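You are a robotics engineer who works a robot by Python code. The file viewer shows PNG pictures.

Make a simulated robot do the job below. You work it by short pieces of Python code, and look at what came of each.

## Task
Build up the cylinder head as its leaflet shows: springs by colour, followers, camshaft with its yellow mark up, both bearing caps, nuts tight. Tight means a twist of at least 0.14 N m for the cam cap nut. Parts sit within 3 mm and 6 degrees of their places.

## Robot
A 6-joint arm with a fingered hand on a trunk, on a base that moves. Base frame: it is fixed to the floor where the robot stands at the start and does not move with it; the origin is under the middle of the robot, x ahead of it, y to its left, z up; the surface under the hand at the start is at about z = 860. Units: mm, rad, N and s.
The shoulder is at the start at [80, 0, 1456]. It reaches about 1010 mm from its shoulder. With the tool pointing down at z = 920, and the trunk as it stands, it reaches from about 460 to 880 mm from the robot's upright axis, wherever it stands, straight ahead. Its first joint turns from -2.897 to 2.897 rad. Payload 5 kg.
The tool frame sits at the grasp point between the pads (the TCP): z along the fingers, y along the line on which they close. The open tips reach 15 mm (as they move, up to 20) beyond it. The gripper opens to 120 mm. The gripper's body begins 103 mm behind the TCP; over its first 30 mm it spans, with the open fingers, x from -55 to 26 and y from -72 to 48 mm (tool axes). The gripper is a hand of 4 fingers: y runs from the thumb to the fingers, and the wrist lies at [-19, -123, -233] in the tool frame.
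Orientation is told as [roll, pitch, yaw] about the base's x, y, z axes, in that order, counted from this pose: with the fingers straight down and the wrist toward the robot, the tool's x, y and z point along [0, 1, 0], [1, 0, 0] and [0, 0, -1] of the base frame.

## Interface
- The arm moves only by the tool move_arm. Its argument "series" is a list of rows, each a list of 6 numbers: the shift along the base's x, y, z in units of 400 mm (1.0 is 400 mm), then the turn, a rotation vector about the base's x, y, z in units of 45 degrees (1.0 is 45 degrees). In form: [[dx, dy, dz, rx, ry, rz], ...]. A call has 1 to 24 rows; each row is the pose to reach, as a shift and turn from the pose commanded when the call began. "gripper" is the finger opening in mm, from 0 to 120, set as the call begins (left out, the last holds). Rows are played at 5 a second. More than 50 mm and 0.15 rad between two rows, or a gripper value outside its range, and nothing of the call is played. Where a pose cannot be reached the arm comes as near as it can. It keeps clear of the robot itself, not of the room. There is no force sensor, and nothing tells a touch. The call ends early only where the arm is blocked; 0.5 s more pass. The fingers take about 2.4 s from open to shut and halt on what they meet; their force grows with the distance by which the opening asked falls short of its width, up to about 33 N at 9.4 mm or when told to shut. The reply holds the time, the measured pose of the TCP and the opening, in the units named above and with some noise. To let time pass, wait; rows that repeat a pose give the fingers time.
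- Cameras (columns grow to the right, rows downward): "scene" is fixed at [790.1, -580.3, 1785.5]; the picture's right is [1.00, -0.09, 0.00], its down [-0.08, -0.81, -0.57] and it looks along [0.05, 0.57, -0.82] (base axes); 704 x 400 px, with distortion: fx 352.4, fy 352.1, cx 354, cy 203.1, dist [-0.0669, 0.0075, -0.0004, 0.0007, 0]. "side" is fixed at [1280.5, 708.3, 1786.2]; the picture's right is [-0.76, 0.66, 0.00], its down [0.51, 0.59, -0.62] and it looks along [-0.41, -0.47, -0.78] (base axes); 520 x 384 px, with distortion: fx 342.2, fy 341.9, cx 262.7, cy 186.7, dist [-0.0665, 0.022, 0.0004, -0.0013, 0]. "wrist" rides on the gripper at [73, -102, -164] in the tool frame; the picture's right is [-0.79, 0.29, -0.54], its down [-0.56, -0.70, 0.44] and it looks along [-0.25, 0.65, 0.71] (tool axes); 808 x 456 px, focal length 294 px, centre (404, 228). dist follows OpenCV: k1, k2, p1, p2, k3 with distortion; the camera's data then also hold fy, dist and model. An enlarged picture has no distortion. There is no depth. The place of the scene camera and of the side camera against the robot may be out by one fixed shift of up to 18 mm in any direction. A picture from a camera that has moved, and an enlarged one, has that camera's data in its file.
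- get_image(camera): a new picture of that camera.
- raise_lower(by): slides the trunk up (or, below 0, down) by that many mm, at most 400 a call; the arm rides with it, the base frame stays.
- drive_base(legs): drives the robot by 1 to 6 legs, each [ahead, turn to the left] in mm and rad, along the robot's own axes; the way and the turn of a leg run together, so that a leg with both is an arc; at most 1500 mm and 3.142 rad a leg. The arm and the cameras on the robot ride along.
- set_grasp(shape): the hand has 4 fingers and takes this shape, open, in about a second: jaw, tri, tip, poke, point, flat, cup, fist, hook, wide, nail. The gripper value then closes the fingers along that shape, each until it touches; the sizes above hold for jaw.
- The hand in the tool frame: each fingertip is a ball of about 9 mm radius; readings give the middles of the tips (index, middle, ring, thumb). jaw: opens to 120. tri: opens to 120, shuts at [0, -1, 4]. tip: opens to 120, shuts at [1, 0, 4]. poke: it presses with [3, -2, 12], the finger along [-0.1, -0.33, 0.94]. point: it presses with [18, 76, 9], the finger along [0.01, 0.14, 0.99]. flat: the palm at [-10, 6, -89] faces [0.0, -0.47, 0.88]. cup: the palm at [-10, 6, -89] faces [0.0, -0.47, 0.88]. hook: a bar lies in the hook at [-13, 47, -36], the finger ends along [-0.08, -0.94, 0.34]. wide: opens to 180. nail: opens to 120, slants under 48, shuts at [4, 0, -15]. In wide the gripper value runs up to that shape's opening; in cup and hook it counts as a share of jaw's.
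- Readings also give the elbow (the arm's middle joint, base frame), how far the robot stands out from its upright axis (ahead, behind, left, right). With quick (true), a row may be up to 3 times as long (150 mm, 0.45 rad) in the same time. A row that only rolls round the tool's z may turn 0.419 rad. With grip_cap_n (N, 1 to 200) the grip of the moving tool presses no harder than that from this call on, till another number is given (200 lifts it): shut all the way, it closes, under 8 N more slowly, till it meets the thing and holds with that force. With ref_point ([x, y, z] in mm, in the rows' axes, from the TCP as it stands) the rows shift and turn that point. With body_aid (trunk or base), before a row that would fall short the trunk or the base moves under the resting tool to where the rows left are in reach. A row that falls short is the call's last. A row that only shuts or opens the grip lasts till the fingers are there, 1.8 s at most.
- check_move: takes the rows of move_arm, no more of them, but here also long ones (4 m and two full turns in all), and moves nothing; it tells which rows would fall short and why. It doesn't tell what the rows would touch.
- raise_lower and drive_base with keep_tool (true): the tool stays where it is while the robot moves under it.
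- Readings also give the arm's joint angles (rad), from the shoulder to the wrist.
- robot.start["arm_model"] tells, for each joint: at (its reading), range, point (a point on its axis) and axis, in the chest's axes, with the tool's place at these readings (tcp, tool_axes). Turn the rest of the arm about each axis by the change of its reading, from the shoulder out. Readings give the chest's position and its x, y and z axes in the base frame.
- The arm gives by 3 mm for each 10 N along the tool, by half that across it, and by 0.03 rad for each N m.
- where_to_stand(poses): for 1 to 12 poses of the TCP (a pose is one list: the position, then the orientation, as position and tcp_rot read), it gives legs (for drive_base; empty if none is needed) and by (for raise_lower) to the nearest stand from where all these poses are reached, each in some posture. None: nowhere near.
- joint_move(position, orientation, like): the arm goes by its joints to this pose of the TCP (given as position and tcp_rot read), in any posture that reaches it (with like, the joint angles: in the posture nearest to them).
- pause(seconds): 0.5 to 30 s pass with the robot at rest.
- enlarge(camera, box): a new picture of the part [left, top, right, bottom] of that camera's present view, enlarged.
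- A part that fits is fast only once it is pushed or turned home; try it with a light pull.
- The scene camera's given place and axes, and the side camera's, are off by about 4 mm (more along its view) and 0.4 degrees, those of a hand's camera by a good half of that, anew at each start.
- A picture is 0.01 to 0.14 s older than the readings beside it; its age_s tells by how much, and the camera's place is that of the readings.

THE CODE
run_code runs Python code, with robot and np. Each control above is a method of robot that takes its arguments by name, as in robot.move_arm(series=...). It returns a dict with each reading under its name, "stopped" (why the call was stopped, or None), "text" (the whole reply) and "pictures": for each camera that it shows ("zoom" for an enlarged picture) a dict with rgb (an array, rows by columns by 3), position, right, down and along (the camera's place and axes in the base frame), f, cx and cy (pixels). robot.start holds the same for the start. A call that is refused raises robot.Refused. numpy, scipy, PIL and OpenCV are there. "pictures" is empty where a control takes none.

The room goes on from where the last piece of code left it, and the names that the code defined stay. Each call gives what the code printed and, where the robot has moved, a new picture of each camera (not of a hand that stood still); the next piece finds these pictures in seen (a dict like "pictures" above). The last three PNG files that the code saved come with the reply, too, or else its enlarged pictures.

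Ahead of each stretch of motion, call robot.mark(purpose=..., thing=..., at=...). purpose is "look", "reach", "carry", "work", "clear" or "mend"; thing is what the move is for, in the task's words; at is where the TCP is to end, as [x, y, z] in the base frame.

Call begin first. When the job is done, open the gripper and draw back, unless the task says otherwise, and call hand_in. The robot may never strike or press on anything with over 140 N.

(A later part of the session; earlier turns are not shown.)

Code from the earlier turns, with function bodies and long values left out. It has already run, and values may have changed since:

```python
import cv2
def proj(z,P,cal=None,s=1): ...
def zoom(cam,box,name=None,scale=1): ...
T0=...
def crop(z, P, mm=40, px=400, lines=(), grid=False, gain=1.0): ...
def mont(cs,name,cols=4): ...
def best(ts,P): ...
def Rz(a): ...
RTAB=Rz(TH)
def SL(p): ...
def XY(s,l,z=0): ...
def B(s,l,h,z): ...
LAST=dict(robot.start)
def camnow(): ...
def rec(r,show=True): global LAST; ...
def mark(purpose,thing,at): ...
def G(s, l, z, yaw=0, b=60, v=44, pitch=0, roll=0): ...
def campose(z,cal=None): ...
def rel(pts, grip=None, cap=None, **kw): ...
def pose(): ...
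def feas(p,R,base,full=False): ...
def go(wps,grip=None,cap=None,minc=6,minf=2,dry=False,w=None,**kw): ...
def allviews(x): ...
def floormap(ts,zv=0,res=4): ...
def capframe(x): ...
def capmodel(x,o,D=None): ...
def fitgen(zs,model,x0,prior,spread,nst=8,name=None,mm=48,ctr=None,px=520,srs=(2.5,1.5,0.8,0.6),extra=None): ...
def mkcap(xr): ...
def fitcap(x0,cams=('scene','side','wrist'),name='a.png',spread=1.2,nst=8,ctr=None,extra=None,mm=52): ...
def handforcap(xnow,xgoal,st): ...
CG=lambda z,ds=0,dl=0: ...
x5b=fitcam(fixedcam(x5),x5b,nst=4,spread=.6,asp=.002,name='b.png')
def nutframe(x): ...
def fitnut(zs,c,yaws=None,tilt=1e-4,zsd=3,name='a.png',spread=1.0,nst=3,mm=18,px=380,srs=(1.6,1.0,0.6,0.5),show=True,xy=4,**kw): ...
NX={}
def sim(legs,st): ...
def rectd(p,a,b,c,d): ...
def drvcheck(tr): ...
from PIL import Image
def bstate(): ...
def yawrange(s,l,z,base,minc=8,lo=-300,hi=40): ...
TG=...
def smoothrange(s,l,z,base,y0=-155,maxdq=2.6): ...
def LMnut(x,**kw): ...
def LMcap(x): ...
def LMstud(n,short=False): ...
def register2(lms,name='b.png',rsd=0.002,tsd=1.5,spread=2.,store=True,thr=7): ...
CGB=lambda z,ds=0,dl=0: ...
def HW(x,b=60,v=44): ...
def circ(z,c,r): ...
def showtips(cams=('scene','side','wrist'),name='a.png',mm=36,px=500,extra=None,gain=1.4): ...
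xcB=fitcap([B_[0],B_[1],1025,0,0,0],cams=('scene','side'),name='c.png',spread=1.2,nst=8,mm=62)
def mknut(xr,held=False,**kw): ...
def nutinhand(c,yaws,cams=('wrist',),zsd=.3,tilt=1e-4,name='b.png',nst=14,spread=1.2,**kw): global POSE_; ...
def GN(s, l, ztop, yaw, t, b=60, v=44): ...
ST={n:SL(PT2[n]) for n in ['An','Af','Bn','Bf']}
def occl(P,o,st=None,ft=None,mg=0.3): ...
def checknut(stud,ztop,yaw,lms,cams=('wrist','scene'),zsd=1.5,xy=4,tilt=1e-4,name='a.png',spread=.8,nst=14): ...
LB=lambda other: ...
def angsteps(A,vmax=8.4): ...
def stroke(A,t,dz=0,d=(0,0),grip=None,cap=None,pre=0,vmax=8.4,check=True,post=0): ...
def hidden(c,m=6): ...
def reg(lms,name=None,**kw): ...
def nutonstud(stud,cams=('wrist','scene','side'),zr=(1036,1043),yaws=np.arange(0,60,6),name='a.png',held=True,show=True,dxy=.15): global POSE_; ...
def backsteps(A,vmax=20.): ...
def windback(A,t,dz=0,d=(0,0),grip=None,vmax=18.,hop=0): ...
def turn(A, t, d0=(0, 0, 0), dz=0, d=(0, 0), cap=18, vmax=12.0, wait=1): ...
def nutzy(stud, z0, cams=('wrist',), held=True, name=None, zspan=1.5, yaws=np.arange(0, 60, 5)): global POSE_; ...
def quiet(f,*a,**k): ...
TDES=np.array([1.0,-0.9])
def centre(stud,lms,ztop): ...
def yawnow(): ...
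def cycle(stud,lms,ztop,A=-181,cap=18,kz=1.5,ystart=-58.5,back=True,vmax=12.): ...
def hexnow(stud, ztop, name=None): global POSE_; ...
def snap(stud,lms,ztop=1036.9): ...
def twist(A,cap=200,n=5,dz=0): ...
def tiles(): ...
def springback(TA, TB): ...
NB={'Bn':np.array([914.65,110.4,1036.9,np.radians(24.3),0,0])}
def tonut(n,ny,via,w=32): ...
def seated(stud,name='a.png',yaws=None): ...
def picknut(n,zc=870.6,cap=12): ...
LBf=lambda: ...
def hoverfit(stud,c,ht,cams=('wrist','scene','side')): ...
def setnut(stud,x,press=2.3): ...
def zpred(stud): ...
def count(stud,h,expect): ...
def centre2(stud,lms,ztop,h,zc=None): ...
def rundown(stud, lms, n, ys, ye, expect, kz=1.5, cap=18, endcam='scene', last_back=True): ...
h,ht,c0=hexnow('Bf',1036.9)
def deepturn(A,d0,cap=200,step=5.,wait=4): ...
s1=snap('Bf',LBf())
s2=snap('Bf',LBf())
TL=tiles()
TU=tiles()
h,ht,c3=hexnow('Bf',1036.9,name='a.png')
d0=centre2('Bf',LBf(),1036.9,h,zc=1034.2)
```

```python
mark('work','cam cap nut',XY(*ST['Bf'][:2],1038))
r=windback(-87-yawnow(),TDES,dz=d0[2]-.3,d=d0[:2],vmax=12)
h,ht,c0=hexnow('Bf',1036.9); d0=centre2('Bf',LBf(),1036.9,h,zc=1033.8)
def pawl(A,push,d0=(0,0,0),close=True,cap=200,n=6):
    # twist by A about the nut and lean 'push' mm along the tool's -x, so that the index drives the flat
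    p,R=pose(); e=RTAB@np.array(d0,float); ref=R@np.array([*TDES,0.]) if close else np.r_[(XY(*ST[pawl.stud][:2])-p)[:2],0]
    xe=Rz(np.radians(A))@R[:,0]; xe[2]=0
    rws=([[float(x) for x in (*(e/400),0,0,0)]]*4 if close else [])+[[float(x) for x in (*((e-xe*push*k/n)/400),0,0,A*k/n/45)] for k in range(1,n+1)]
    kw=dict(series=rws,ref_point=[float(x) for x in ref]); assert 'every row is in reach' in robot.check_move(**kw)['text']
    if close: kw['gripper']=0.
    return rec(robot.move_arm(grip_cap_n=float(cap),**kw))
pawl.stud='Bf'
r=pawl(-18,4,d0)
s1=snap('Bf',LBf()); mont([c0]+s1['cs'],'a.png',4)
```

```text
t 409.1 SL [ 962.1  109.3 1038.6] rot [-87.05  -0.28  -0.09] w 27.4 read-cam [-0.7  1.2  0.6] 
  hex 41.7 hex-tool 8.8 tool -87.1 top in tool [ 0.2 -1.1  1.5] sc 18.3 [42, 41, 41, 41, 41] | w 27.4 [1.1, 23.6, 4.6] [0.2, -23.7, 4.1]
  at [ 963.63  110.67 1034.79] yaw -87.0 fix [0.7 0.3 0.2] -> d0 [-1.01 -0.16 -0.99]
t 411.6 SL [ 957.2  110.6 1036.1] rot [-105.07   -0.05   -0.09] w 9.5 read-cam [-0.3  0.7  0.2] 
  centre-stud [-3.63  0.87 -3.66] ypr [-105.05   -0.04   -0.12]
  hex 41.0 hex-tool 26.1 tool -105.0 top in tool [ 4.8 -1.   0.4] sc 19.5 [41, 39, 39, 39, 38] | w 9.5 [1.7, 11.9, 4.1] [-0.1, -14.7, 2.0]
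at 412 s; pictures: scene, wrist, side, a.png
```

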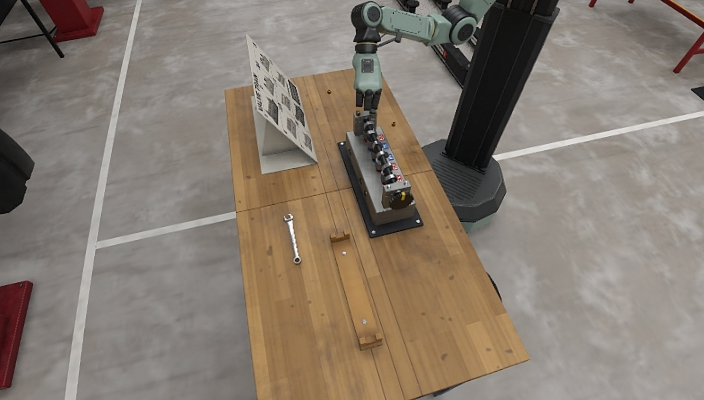

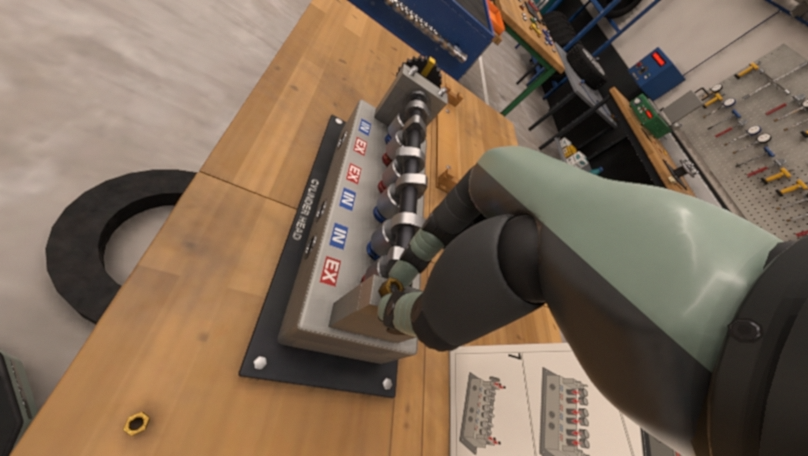

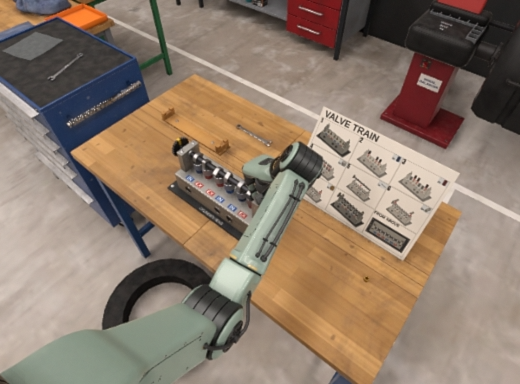

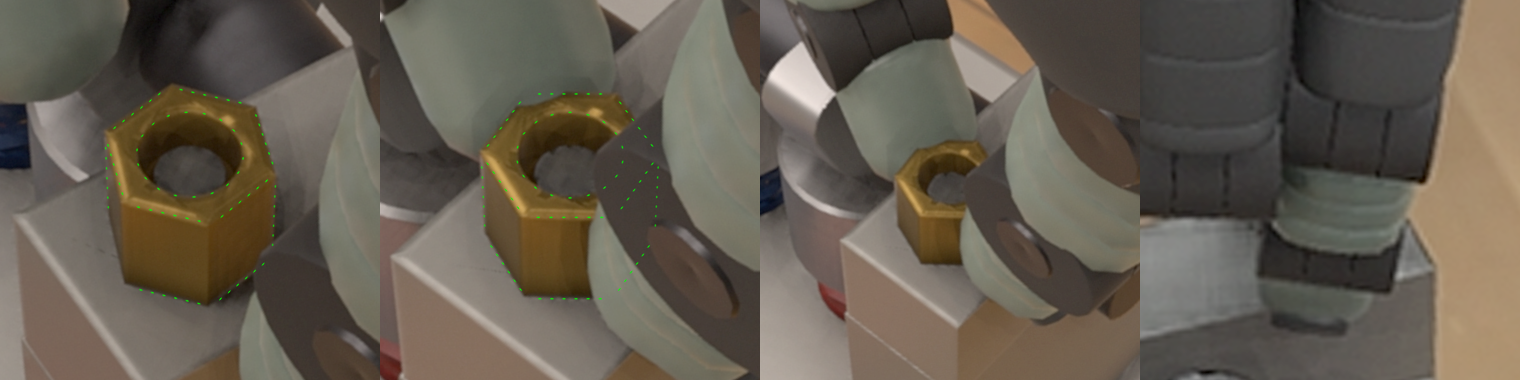

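```python
mark('mend','cam cap nut',XY(*ST['Bf'][:2],1038))
p,R=pose(); c=SL(p+R@np.array([*TDES,4.])); d=np.r_[ST['Bf'][:2]+[.1,0],1034.6]-c; print(d)
r=windback(-82-yawnow(),TDES,dz=d[2]-.5,d=d[:2],grip=25,vmax=12)
h,ht,c0=hexnow('Bf',1036.9); d0=centre2('Bf',LBf(),1036.9,h,zc=1034.4)
def squeeze(d0,cap=200,n=9):
    return rel([tuple(d0)]*n,grip=0,cap=cap)
r=squeeze(d0)
s0=snap('Bf',LBf()); mont([c0]+s0['cs'],'a.png',4)
```

```text
[ 3.73380913 -0.87220019  1.35771084]
t 414.0 SL [ 961.1  110.6 1036.3] rot [-81.65  -0.36  -0.04] w 25.5 read-cam [-1.4 -1.2  0.4] 
  hex 39.9 hex-tool 1.6 tool -81.6 top in tool [ 1.7 -1.1  0.4] sc 18.9 [40, 40, 40, 40, 40] | w 25.5 [1.0, 22.5, 5.2] [-0.3, -22.7, 4.7]
  at [ 962.28  110.92 1033.88] yaw -81.6 fix [ 0.4 -0.7  1.5] -> d0 [ 0.34 -0.4   0.52]
t 416.8 SL [ 960.4  109.6 1038.6] rot [-81.9   -0.37   0.05] w 7.6 read-cam [ 1.2  1.4 -0.6] 
pinch [ 960.66  111.15 1034.6 ] [2.0, 11.8, 3.7] [0.1, -13.7, 2.7]
  centre-stud [ 0.46  0.93 -2.36] ypr [-81.85  -0.32   0.03]
  hex 37.5 hex-tool -0.6 tool -81.8 top in tool [ 0.5 -0.1  1.7] sc 18.1 [38, 33, 32, 34, 36] | w 7.6 [2.0, 11.8, 3.7] [0.1, -13.7, 2.7]
at 417 s; pictures: scene, wrist, side, a.png
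```

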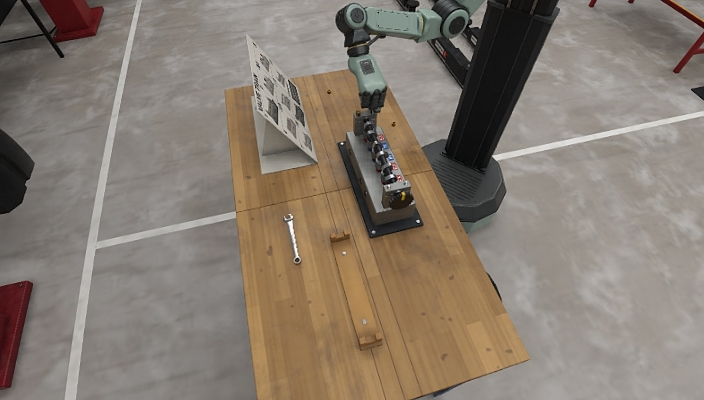

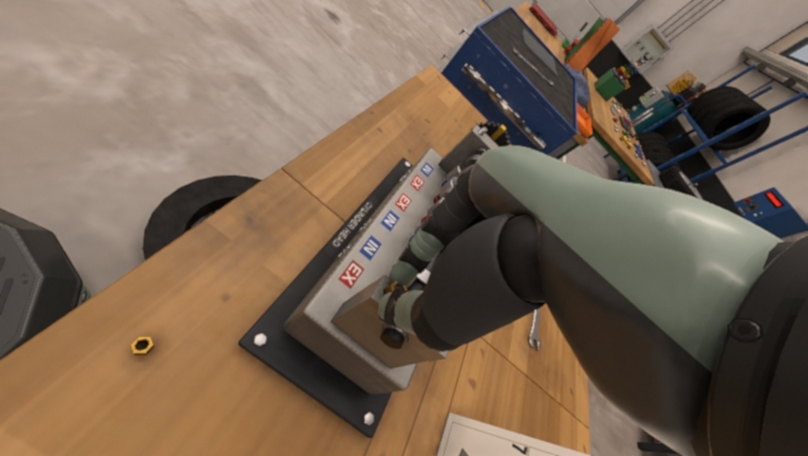

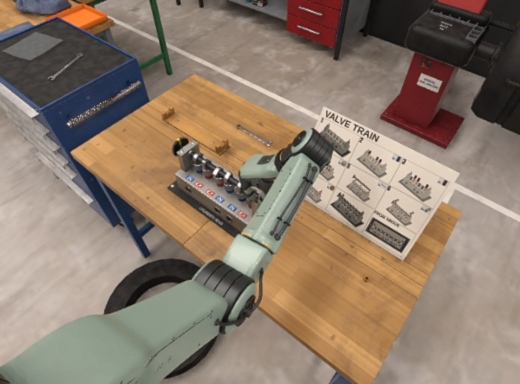

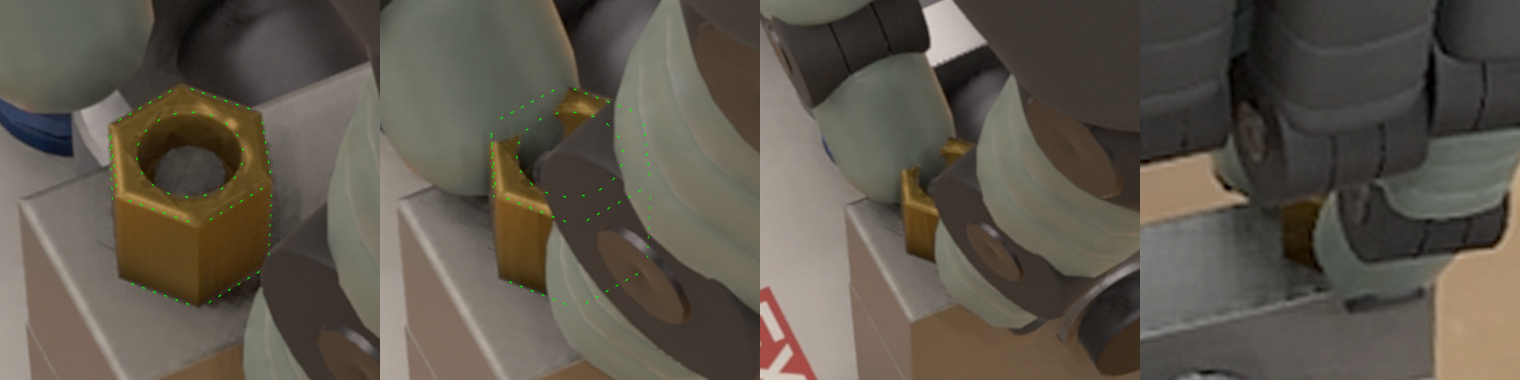

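```python
mark('work','cam cap nut',XY(*ST['Bf'][:2],1038))
r=twist(-24,n=6,dz=.3)
s1=snap('Bf',LBf()); mont(s0['cs']+s1['cs'],'a.png',3)
```

```text
t 418.4 SL [ 961.7  108.8 1036.7] rot [-105.57    0.18    0.32] w 6.9 read-cam [-0.2  2.4  0.7] 
  centre-stud [ 1.85 -0.55 -2.97] ypr [-105.57    0.2     0.33]
  hex 36.4 hex-tool 22.0 tool -105.6 top in tool [-0.7 -0.8  1. ] sc 19.9 [36, 39, 39, 40, 36] | w 6.9 [3.4, 11.0, 4.1] [-4.0, -13.2, 2.8]
at 418 s; pictures: scene, wrist, side, a.png
```

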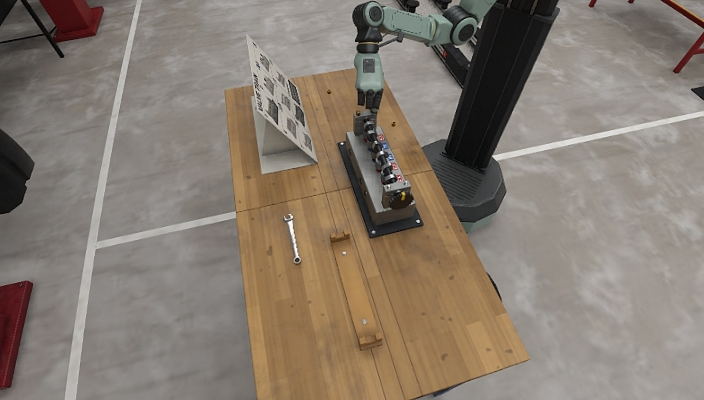

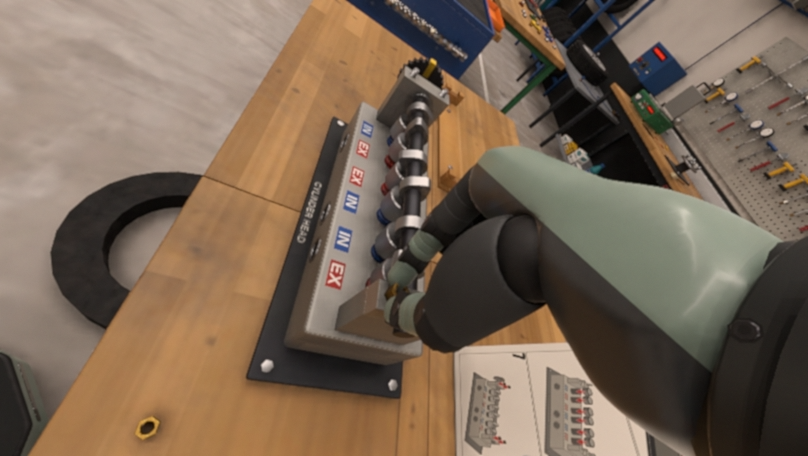

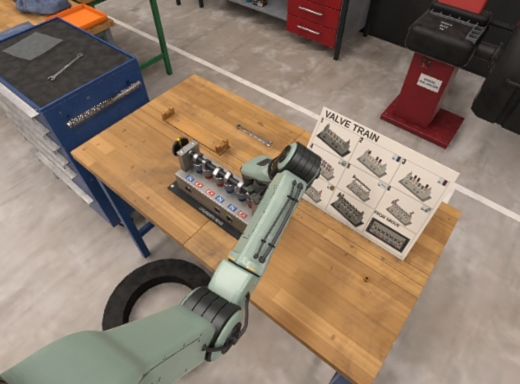

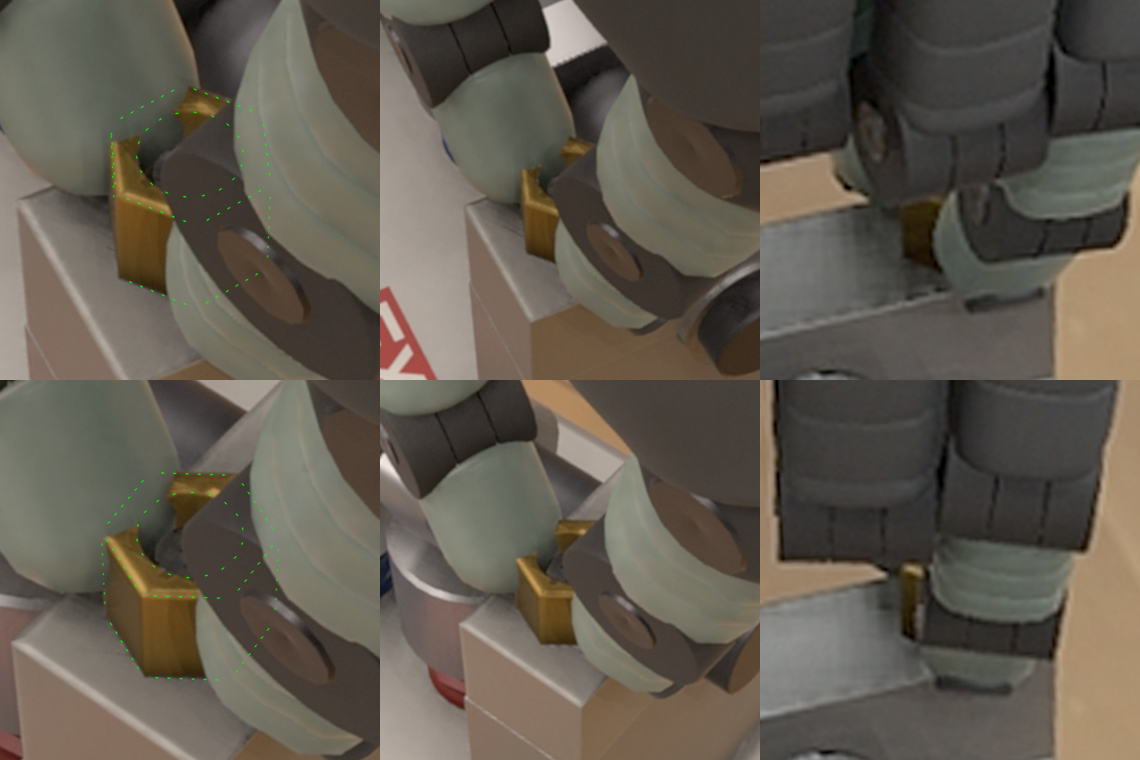

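```python
r=pawl(-5,4,close=False,n=4)
s2=snap('Bf',LBf()); mont(s1['cs']+s2['cs'],'a.png',3); TL=tiles()
```

```text
t 419.7 SL [ 961.6  109.8 1037.5] rot [-110.68   -0.08    0.37] w 6.9 read-cam [-1.   0.7  0.3] 
  centre-stud [ 0.78 -0.42 -2.43] ypr [-110.64   -0.07    0.33]
  hex 30.9 hex-tool 21.5 tool -110.6 top in tool [ 0.2 -0.9  1.5] sc 21.6 [31, 31, 32, 33, 31] | w 6.9 [3.4, 11.0, 4.1] [-2.9, -13.0, 3.5]
at 420 s; pictures: scene, wrist, side, a.png
```

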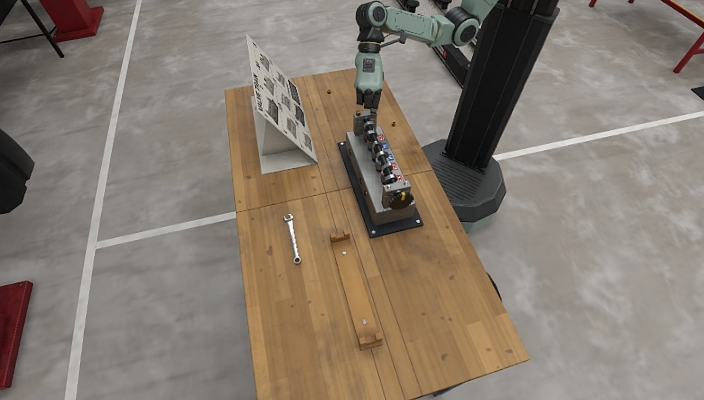

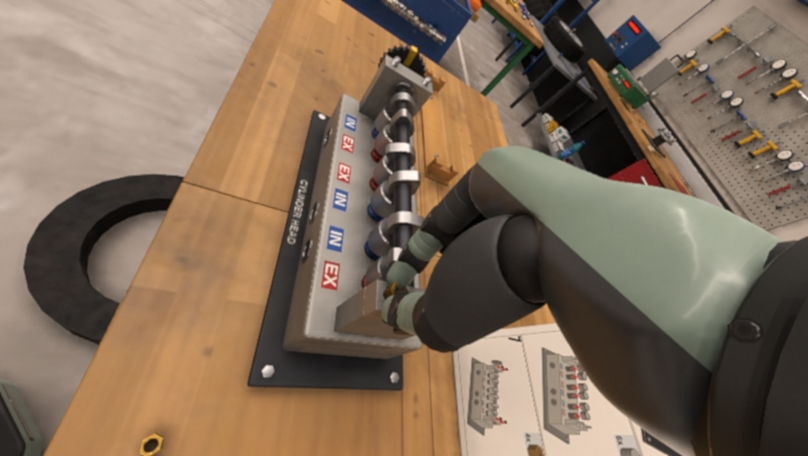

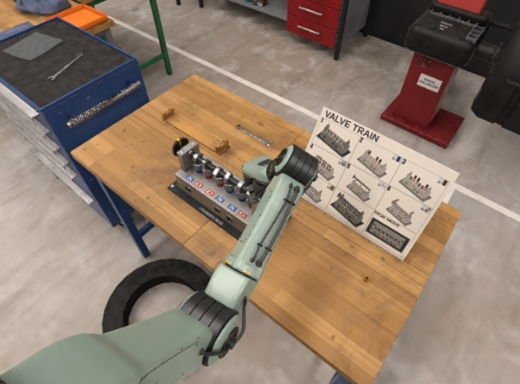

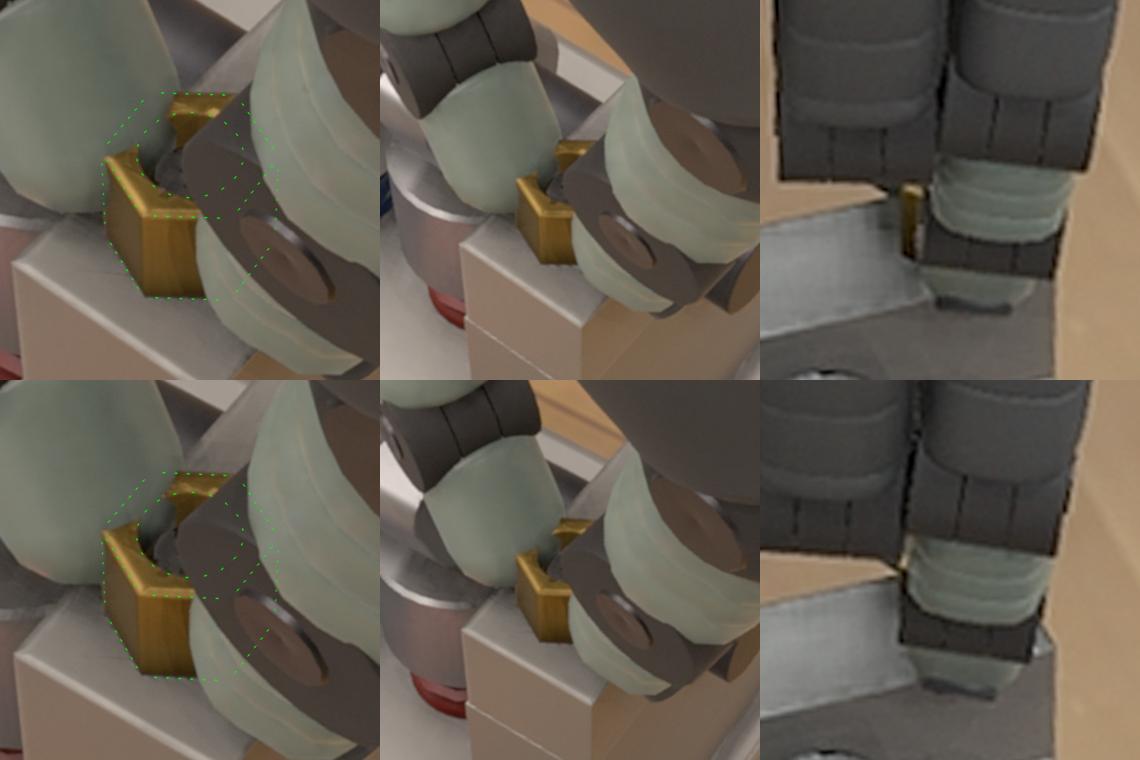

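```python
mark('clear','cam cap nut',pose()[0])
r=rel([(0,0,0)],grip=30)
TU=tiles(); sb=springback(TL,TU)
h,ht,c3=hexnow('Bf',1036.9,name='a.png')
def torque(sb,t):
    p,R=pose(); o=campose(camnow())[0]; dt=R.T@(sb[:3]+np.cross(sb[3:],p-o)); F=-dt/np.array([.15,.15,.3])
    tz=-sb[5]/0.03; corr=(t[0]*F[1]-t[1]*F[0])/1000
    print('force on the hand (tool)',np.round(F,1),'twist about the TCP %.2f, about the nut %.2f'%(tz,tz+corr))
torque(sb,(0.2,-0.9))
```

```text
t 421.4 SL [ 955.6  110.9 1038.8] rot [-111.15   -0.22    0.04] w 32.0 read-cam [1.3 1.2 0.5] 
pinch [ 956.6   112.13 1034.84] [1.0, 24.4, 6.0] [0.0, -24.8, 3.9]
319 features, res 0.45 pinch shift (tool) [-4.71  0.38 -0.98] turn deg (SL) [ 0.185  0.385 -0.472] -> twist 0.27 N m
  hex 30.4 hex-tool 21.5 tool -111.2 top in tool [ 5.3 -1.9  1.3] sc 20.1 [30, 30, 31, 31, 31] | w 32.0 [1.0, 24.4, 6.0] [0.0, -24.8, 3.9]
force on the hand (tool) [31.3 -2.7  3.2] twist about the TCP 0.27, about the nut 0.30
at 421 s; pictures: scene, wrist, side, a.png
```

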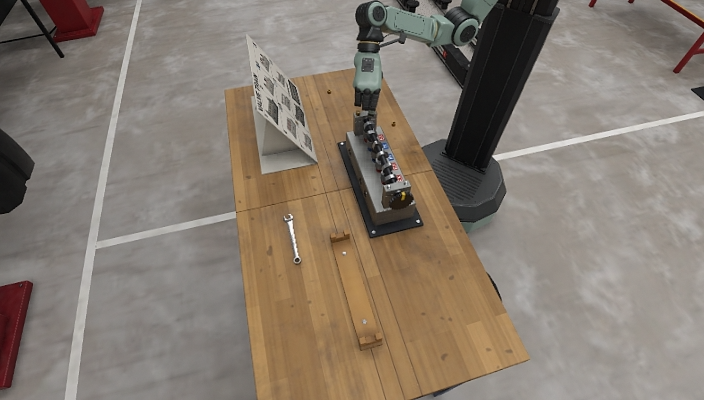

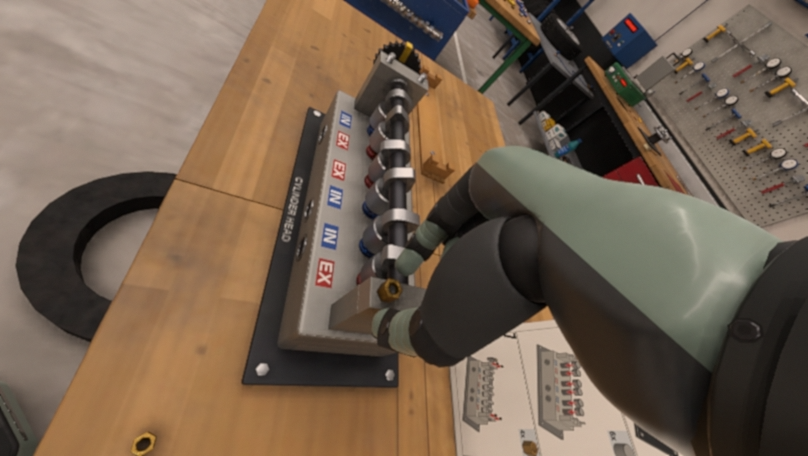

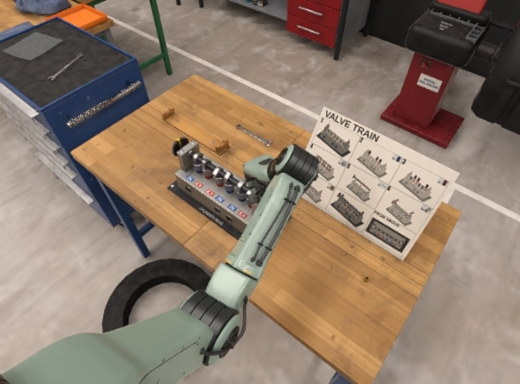

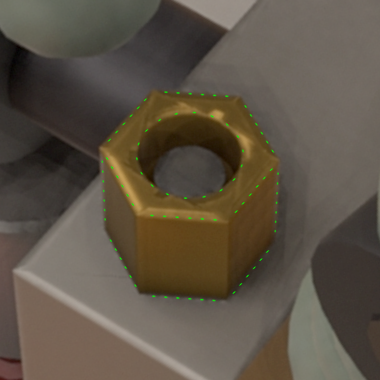

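```python
NB['Bf']=np.array([962.6,110.45,1036.85,np.radians(30.5),0,0])
quiet(centre2,'Bf',LBf(),1036.9,30.5) if False else quiet(register2,[LMnut(NB['Bf']),LMcap(xcB),LMnut(NX['n4'])],name=None,tsd=1.0,rsd=.002)
t4=(*TDES,4.); p,R=pose(); c=SL(p+R@np.array(t4)); print(c); sN=ST['Bn']
wps=[GN(c[0]-3,c[1],1046,-105,t4,b=8,v=14),GN(sN[0]+3,sN[1],1046,-93,t4,b=8,v=20),GN(sN[0]+.1,sN[1],1035.2,-91,t4,v=10)]
mark('reach','cam cap nut',wps[-1][0]); go(wps,w=30,minf=-9)
LBn=lambda:[LMcap(xcB),LMnut(NB['Bf']),LMnut(NX['n4'])]
h,ht,c0=hexnow('Bn',1036.85); d0=centre2('Bn',LBn(),1036.85,h,zc=1034.6)
r=squeeze(d0)
s0=snap('Bn',LBn()); mont([c0]+s0['cs'],'a.png',4)
```

```text
[ 958.76438482  111.58110921 1035.15507273]
6 rows clear [186, 188, 186, 185, 183, 179] max dq [0.01 0.07 0.   0.13 0.03 0.04 0.11]
fingers clear [11, 14, 19, 14, 12, 11]
t 423.2 SL [ 911.6  111.  1037.6] rot [-90.99   0.08  -0.12] w 32.0 read-cam [1.  0.3 0.2] 
pinch [ 912.1   112.51 1033.61]
  hex 27.3 hex-tool -1.7 tool -91.0 top in tool [ 1.5 -0.2  0.5] sc 23.1 [27, 27, 27, 27, 27] | w 32.0 [1.0, 24.4, 6.0] [0.0, -24.8, 3.9]
  at [ 914.43  112.05 1034.98] yaw -91.0 fix [1.7 0.  1.5] -> d0 [ 0.2  -1.55 -0.38]
t 425.5 SL [ 911.3  109.5 1036.3] rot [-91.13  -0.01  -0.08] w 8.2 read-cam [0.7 0.8 1.2] 
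pinch [ 911.83  111.04 1032.31] [2.2, 11.2, 4.4] [-0.1, -14.6, 3.0]
  centre-stud [-1.03  1.09 -0.51] ypr [-91.26  -0.16  -0.16]
  hex 27.1 hex-tool -1.6 tool -91.3 top in tool [0.8 0.  3.1] sc 20.4 [27, 26, 28, 22, 26] | w 8.2 [2.2, 11.2, 4.4] [-0.1, -14.6, 3.0]
at 425 s; pictures: scene, wrist, side, a.png
```

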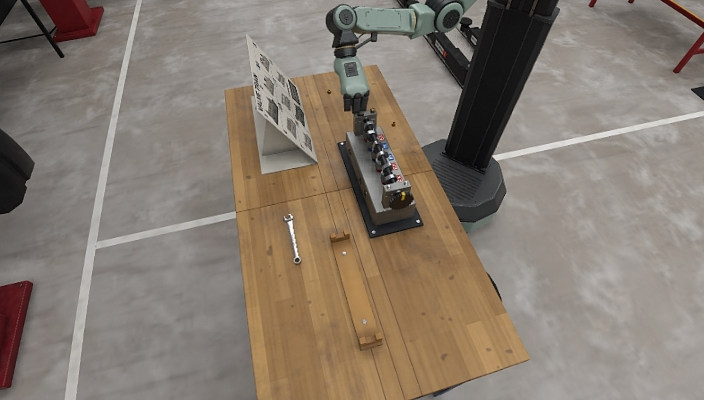

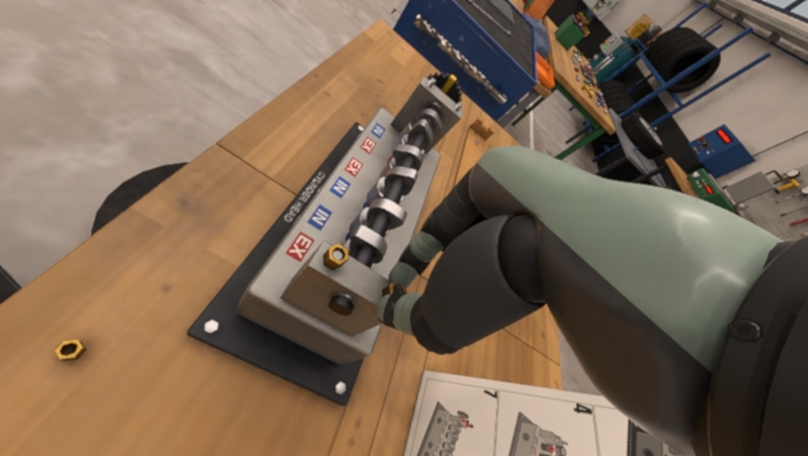

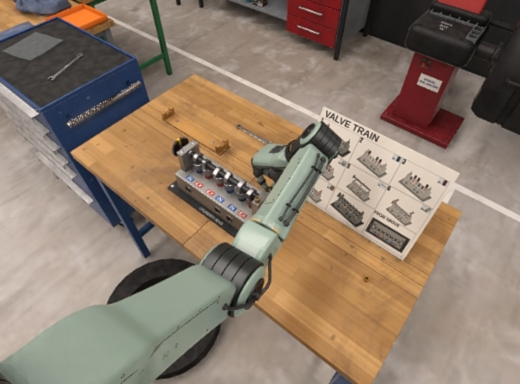

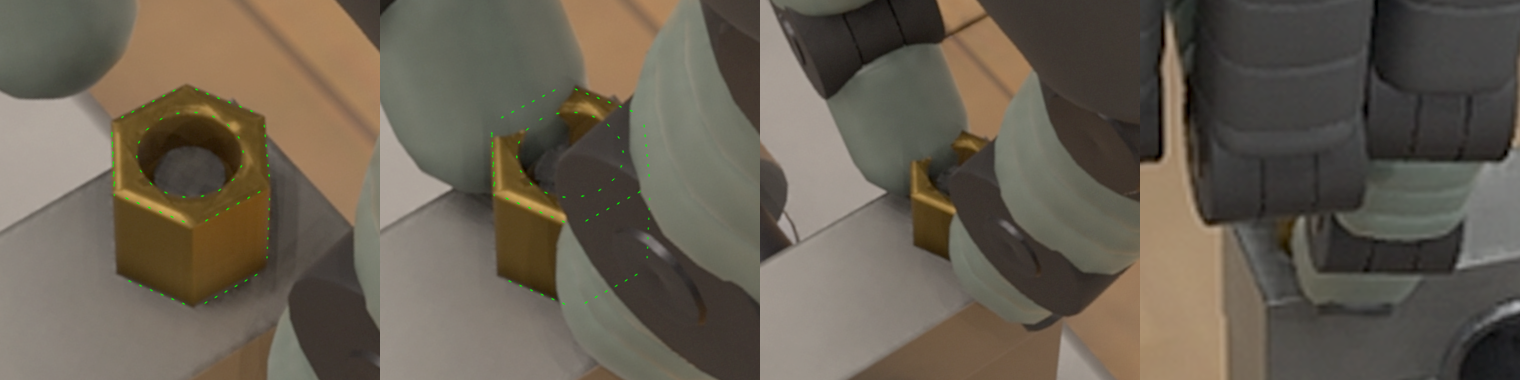

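```python
mark('work','cam cap nut',XY(*ST['Bn'][:2],1038)); pawl.stud='Bn'
r=twist(-24,n=6,dz=0)
s1=snap('Bn',LBn())
assert s1['ht']>12 and LAST['fingertips'][3][0]<-1.5
r=pawl(-5,4,close=False,n=4)
s2=snap('Bn',LBn()); mont(s1['cs']+s2['cs'],'a.png',3); TL=tiles()
```

```text
t 427.1 SL [ 912.3  107.5 1036.9] rot [-114.58   -0.04    0.39] w 7.2 read-cam [1.6 2.3 0.6] 
  centre-stud [2.46 0.06 2.26] ypr [-114.57   -0.08    0.26]
  hex 29.3 hex-tool 23.9 tool -114.6 top in tool [-2.6  0.8  5.2] sc 24.5 [29, 28, 28, 29, 26] | w 7.2 [3.1, 10.1, 4.2] [-5.1, -13.8, 2.3]
t 428.4 SL [ 913.3  109.3 1038. ] rot [-119.35   -0.26    0.3 ] w 6.8 read-cam [ 1.   0.1 -0.4] 
  centre-stud [ 1.19 -1.56 -2.1 ] ypr [-119.34   -0.27    0.3 ]
  hex 26.9 hex-tool 26.3 tool -119.3 top in tool [-0.7 -1.6  1.9] sc 23.1 [27, 28, 25, 27, 27] | w 6.8 [4.0, 10.0, 3.7] [-4.4, -13.7, 3.2]
at 428 s; pictures: scene, wrist, side, a.png
```

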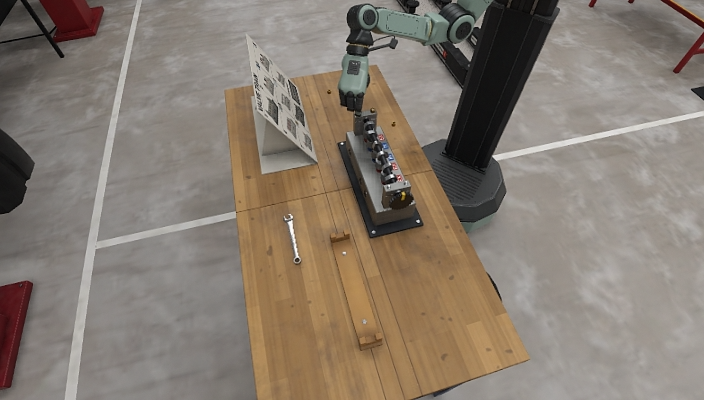

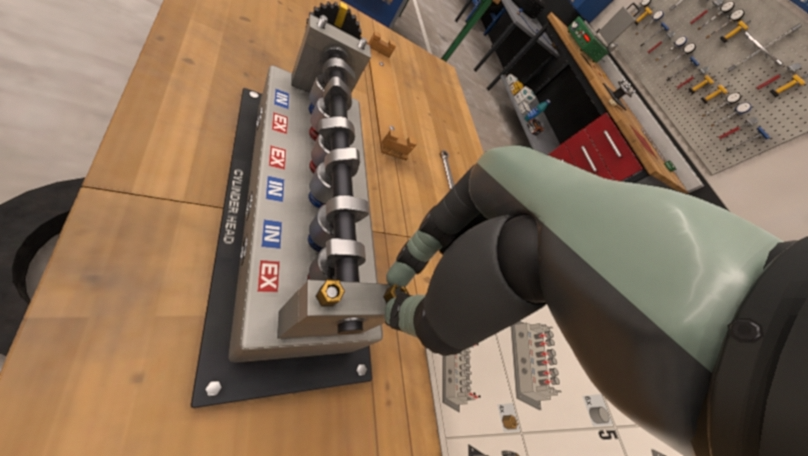

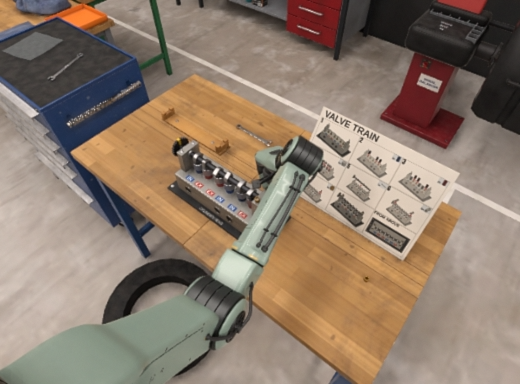

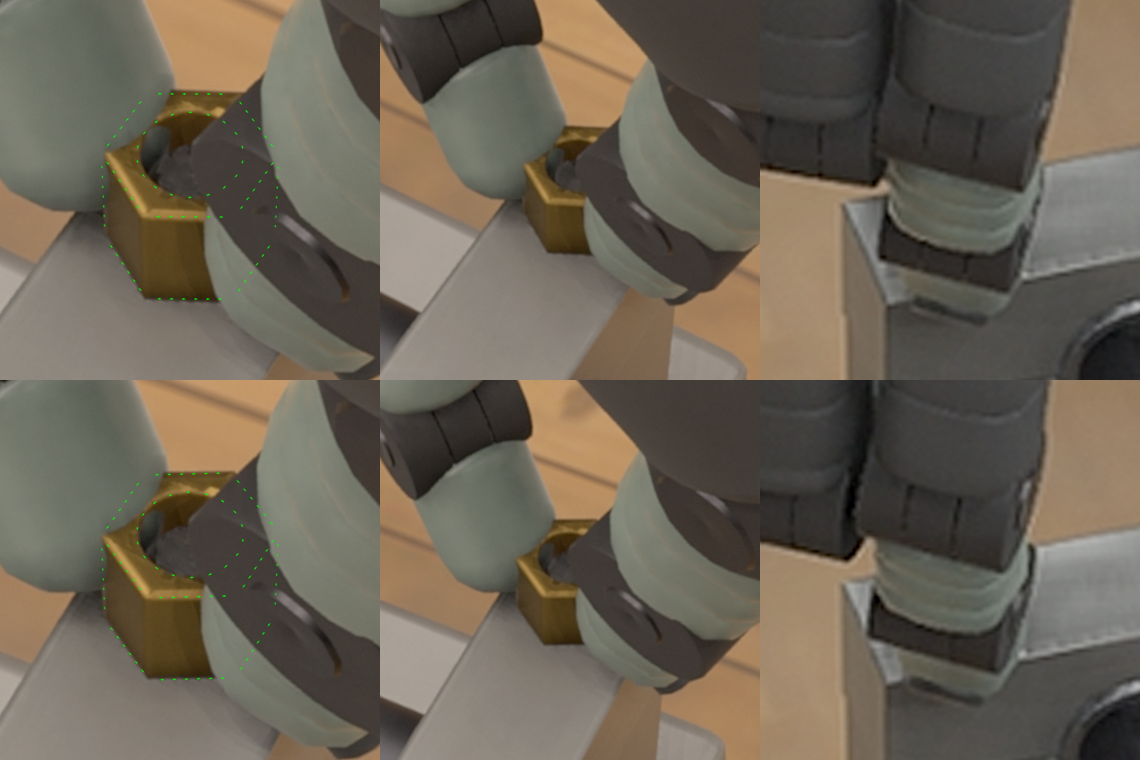

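```python
mark('clear','cam cap nut',pose()[0])
r=rel([(0,0,0)],grip=30)
TU=tiles(); sb=springback(TL,TU); torque(sb,(-.7,-1.6))
h,ht,c3=hexnow('Bn',1036.85); h2,ht2,c4=hexnow('Bf',1036.85); mont([c3,c4],'a.png')
```

```text
t 430.1 SL [ 909.   112.  1038.2] rot [-119.94    0.3    -0.23] w 31.1 read-cam [ 0.7  0.4 -0.5] 
pinch [ 910.17  113.12 1034.16] [1.4, 24.9, 4.7] [0.0, -25.2, 3.4]
365 features, res 0.18 pinch shift (tool) [-4.93 -0.34 -0.62] turn deg (SL) [ 0.574  0.305 -0.56 ] -> twist 0.33 N m
force on the hand (tool) [32.6  2.   2. ] twist about the TCP 0.33, about the nut 0.38
  hex 25.6 hex-tool 25.5 tool -119.9 top in tool [ 4.5 -2.   1.2] sc 24.5 [26, 26, 25, 26, 26] | w 31.1 [1.4, 24.9, 4.7] [0.0, -25.2, 3.4]
  hex 30.6 hex-tool -29.5 tool -119.9 top in tool [ 45.9 -25.8   1.2] sc 29.7 [31, 31, 30, 31, 31] | w 31.1 [1.4, 24.9, 4.7] [0.0, -25.2, 3.4]
at 430 s; pictures: scene, wrist, side, a.png
```

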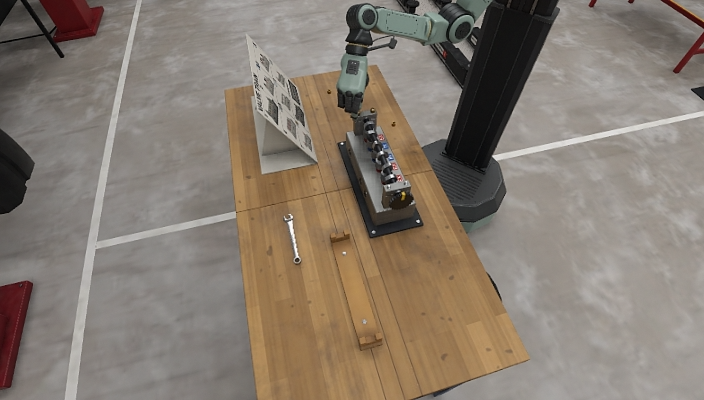

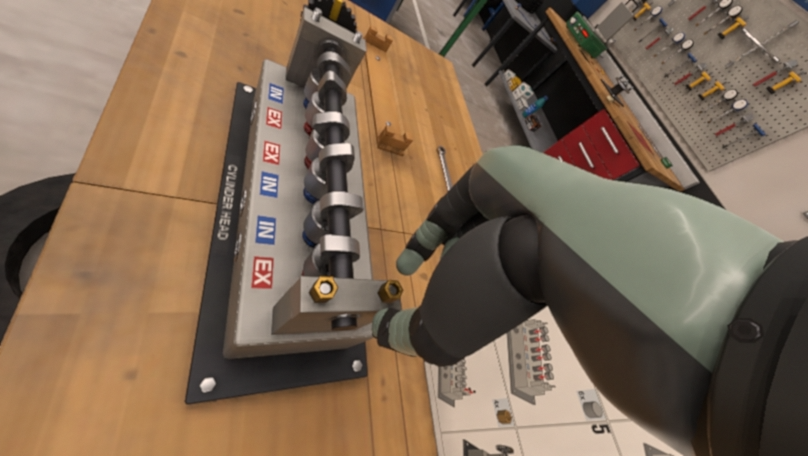

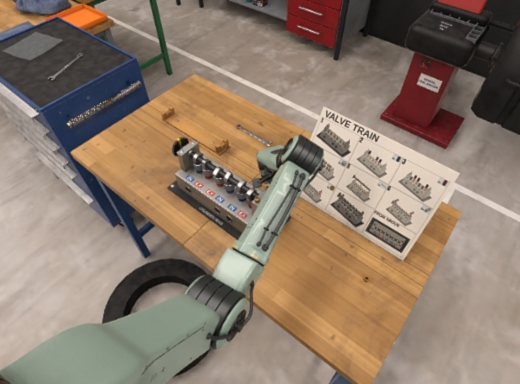

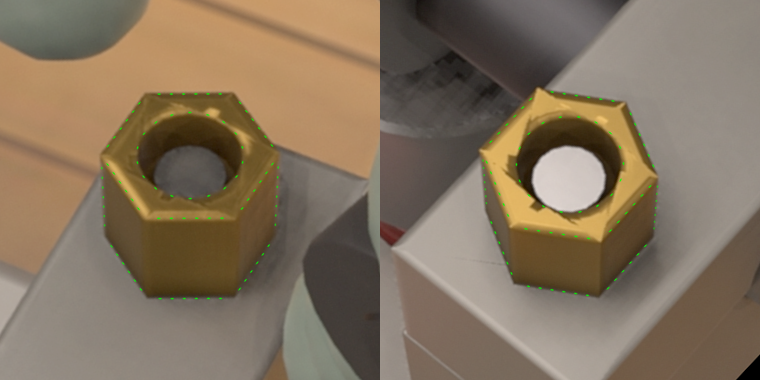

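```python
NB['Bn'][3]=np.radians(25.6)
print(x5b)
st=bstate(); print(np.round(np.array(st)*[1,1,57.3],1)); res=[]
for a in range(40,171,15):
    for t in (-.6,-.45,-.3,-.15,0):
        e=sim([[a,t]],st)[-1]
        if np.hypot(e[0]-1258,e[1]+275)<648 or e[0]<1470: continue
        for cz in range(1400,1521,20):
            base=B(e[0],e[1],np.degrees(e[2]),cz); rg={n:smoothrange(*TG[n],base,-140,maxdq=3.0) for n in ['An','Af']}
            ok=[feas(*G(*TG[n],y)[:2],base) is not None for n,y in [('n3',-167.9),('n3',-107.9),('n4',-175.3),('n4',-115.3)]]
            res.append((min(b-a_ for a_,b in rg.values()),a,t,np.round(e[:2]).tolist(),round(np.hypot(e[0]-1258,e[1]+275)),cz,rg,ok))
res.sort(key=lambda r:-r[0])
for r_ in res[:14]: print(r_)
```

```text
[ 939.22790656 -188.79913127 1005.00981242    0.00124348   -0.00143152    0.04372918]
[1582.5  365.7 -138.5]
(180, 70, -0.15, [1527.0, 323.0], 656, 1400, {'An': [-240, -60], 'Af': [-220, -40]}, [True, True, True, True])
(180, 70, 0, [1530.0, 319.0], 654, 1400, {'An': [-240, -60], 'Af': [-220, -40]}, [True, True, True, True])
(180, 70, 0, [1530.0, 319.0], 654, 1420, {'An': [-240, -60], 'Af': [-230, -40]}, [True, True, True, True])
(180, 85, -0.45, [1509.0, 325.0], 651, 1400, {'An': [-240, -55], 'Af': [-215, -35]}, [True, True, False, True])
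(180, 85, -0.45, [1509.0, 325.0], 651, 1420, {'An': [-235, -55], 'Af': [-225, -35]}, [True, True, False, True])
(175, 70, -0.3, [1524.0, 328.0], 659, 1400, {'An': [-235, -60], 'Af': [-220, -40]}, [True, True, True, True])
(175, 70, -0.3, [1524.0, 328.0], 659, 1420, {'An': [-235, -60], 'Af': [-230, -40]}, [True, True, True, True])
(175, 70, -0.15, [1527.0, 323.0], 656, 1420, {'An': [-235, -60], 'Af': [-230, -40]}, [True, True, True, True])
(175, 85, -0.6, [1506.0, 331.0], 655, 1400, {'An': [-230, -55], 'Af': [-220, -40]}, [True, True, False, True])
(175, 85, -0.45, [1509.0, 325.0], 651, 1440, {'An': [-235, -60], 'Af': [-235, -40]}, [True, True, False, True])
(170, 55, 0, [1541.0, 329.0], 667, 1400, {'An': [-235, -65], 'Af': [-230, -45]}, [True, True, True, True])
(170, 70, -0.45, [1522.0, 332.0], 662, 1400, {'An': [-230, -60], 'Af': [-225, -40]}, [True, True, True, True])
(170, 70, -0.15, [1527.0, 323.0], 656, 1440, {'An': [-235, -65], 'Af': [-250, -45]}, [True, True, True, True])
(170, 70, 0, [1530.0, 319.0], 654, 1440, {'An': [-235, -65], 'Af': [-250, -45]}, [True, True, True, True])
at 430 s; pictures: none, as the robot has not moved
```

```python
z=zoom('scene',[400,110,560,240]); st=bstate()
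im=np.ascontiguousarray(z['rgb']).astype(np.uint8).copy()
def drawl(im,z,P,col):
    uv=proj(z,P); cv2.polylines(im,[np.round(uv*16).astype(np.int32)],False,col,1,cv2.LINE_AA,4)
def bpt(a,b,zz): return XY(st[0]+a*np.cos(st[2])-b*np.sin(st[2]),st[1]+a*np.sin(st[2])+b*np.cos(st[2]),zz)
for a in (-300,-200,-100,0,100,200,300): drawl(im,z,np.array([bpt(a,b,200) for b in (-340,340)]),(0,255,0) if a else (255,0,0))
for b in (-300,-200,-100,0,100,200,300): drawl(im,z,np.array([bpt(a,b,200) for a in (-300,300)]),(0,255,0) if b else (255,0,0))
im=cv2.resize(im,None,fx=1.6,fy=1.6,interpolation=cv2.INTER_CUBIC); Image.fromarray(im).save('a.png'); print(im.shape)
z2=zoom('side',[60,220,290,384]); im=np.ascontiguousarray(z2['rgb']).astype(np.uint8).copy(); t=np.linspace(0,2*np.pi,80)
for zz in (0,100,200): drawl(im,z2,np.array([XY(1258+305*np.cos(a),-275+305*np.sin(a),zz) for a in t]),(0,255,0) if zz==100 else (255,255,0))
Image.fromarray(cv2.resize(im,None,fx=1.6,fy=1.6,interpolation=cv2.INTER_CUBIC)).save('b.png')
```

```text
(635, 1126, 3)
at 430 s; pictures: a.png, b.png
```

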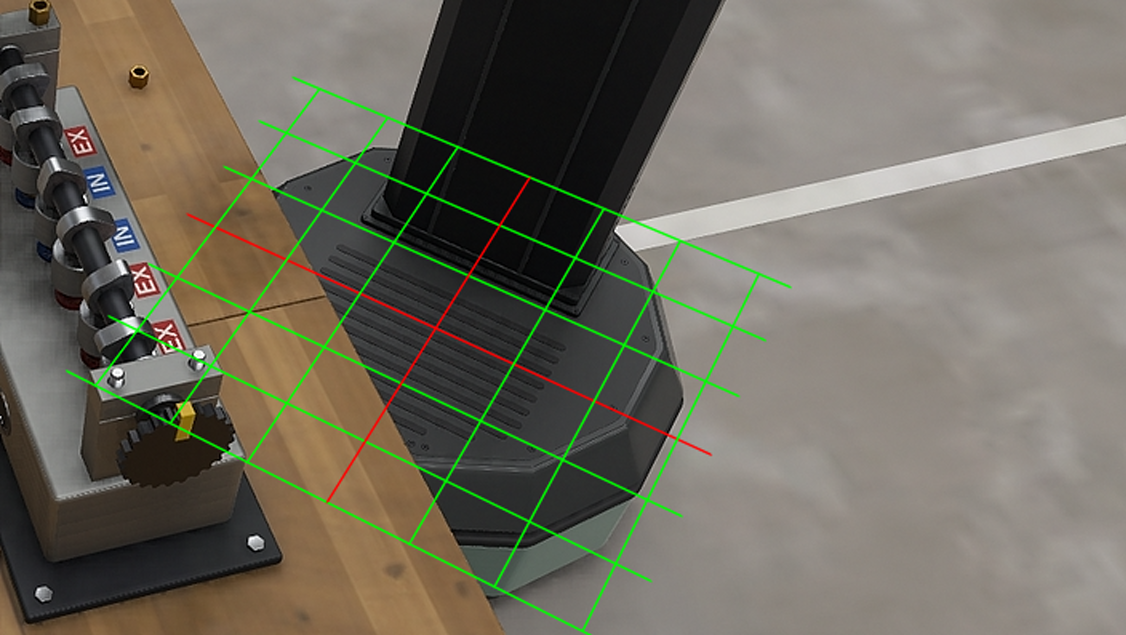

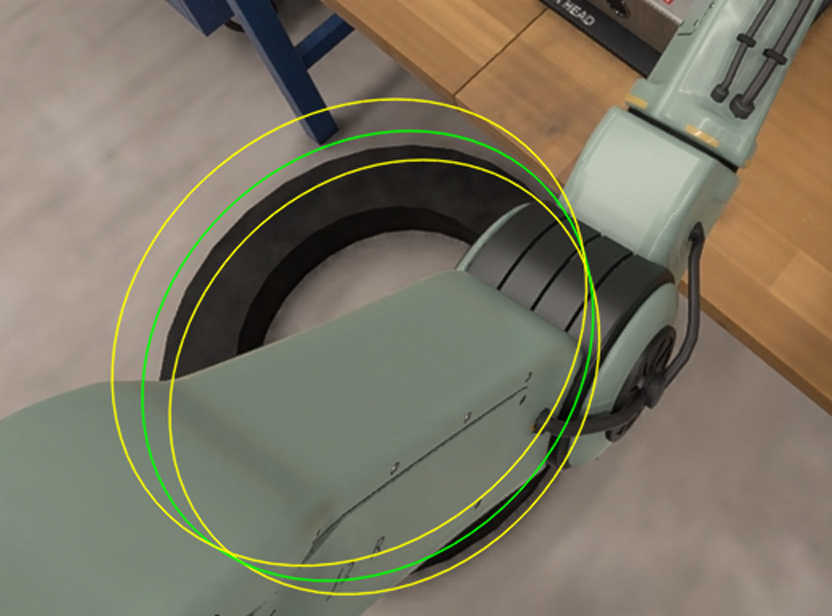

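```python
zw=zoom('wrist',[0,130,300,400]); zs0=best(T0['side'],XY(1258,-275,100)); print(len(T0['side']),zs0['rgb'].shape)
def tyrepts(x,o):
    c=XY(x[0],x[1],x[2]); t=np.linspace(0,2*np.pi,120,endpoint=False); U=np.stack([np.cos(t),np.sin(t),0*t],-1); T=np.stack([-np.sin(t),np.cos(t),0*t],-1)
    return c,U,T
cs=[]
for z in (zs0,zw):
    ls=[]
    for (s_,l_,h_,R_),col in [((1258,-275,40,305),(255,255,0)),((1266,-228,150,286),(0,255,0))]:
        c,U,T=tyrepts((s_,l_,h_),None); ls.append((c+R_*U,col)); ls.append((c+R_*.68*U,col))
    cs.append(crop(z,XY(1262,-250,100),420,700,ls,gain=1.5))
mont(cs,'a.png')
```

```text
16 (385, 520, 3)
at 430 s; pictures: a.png
```

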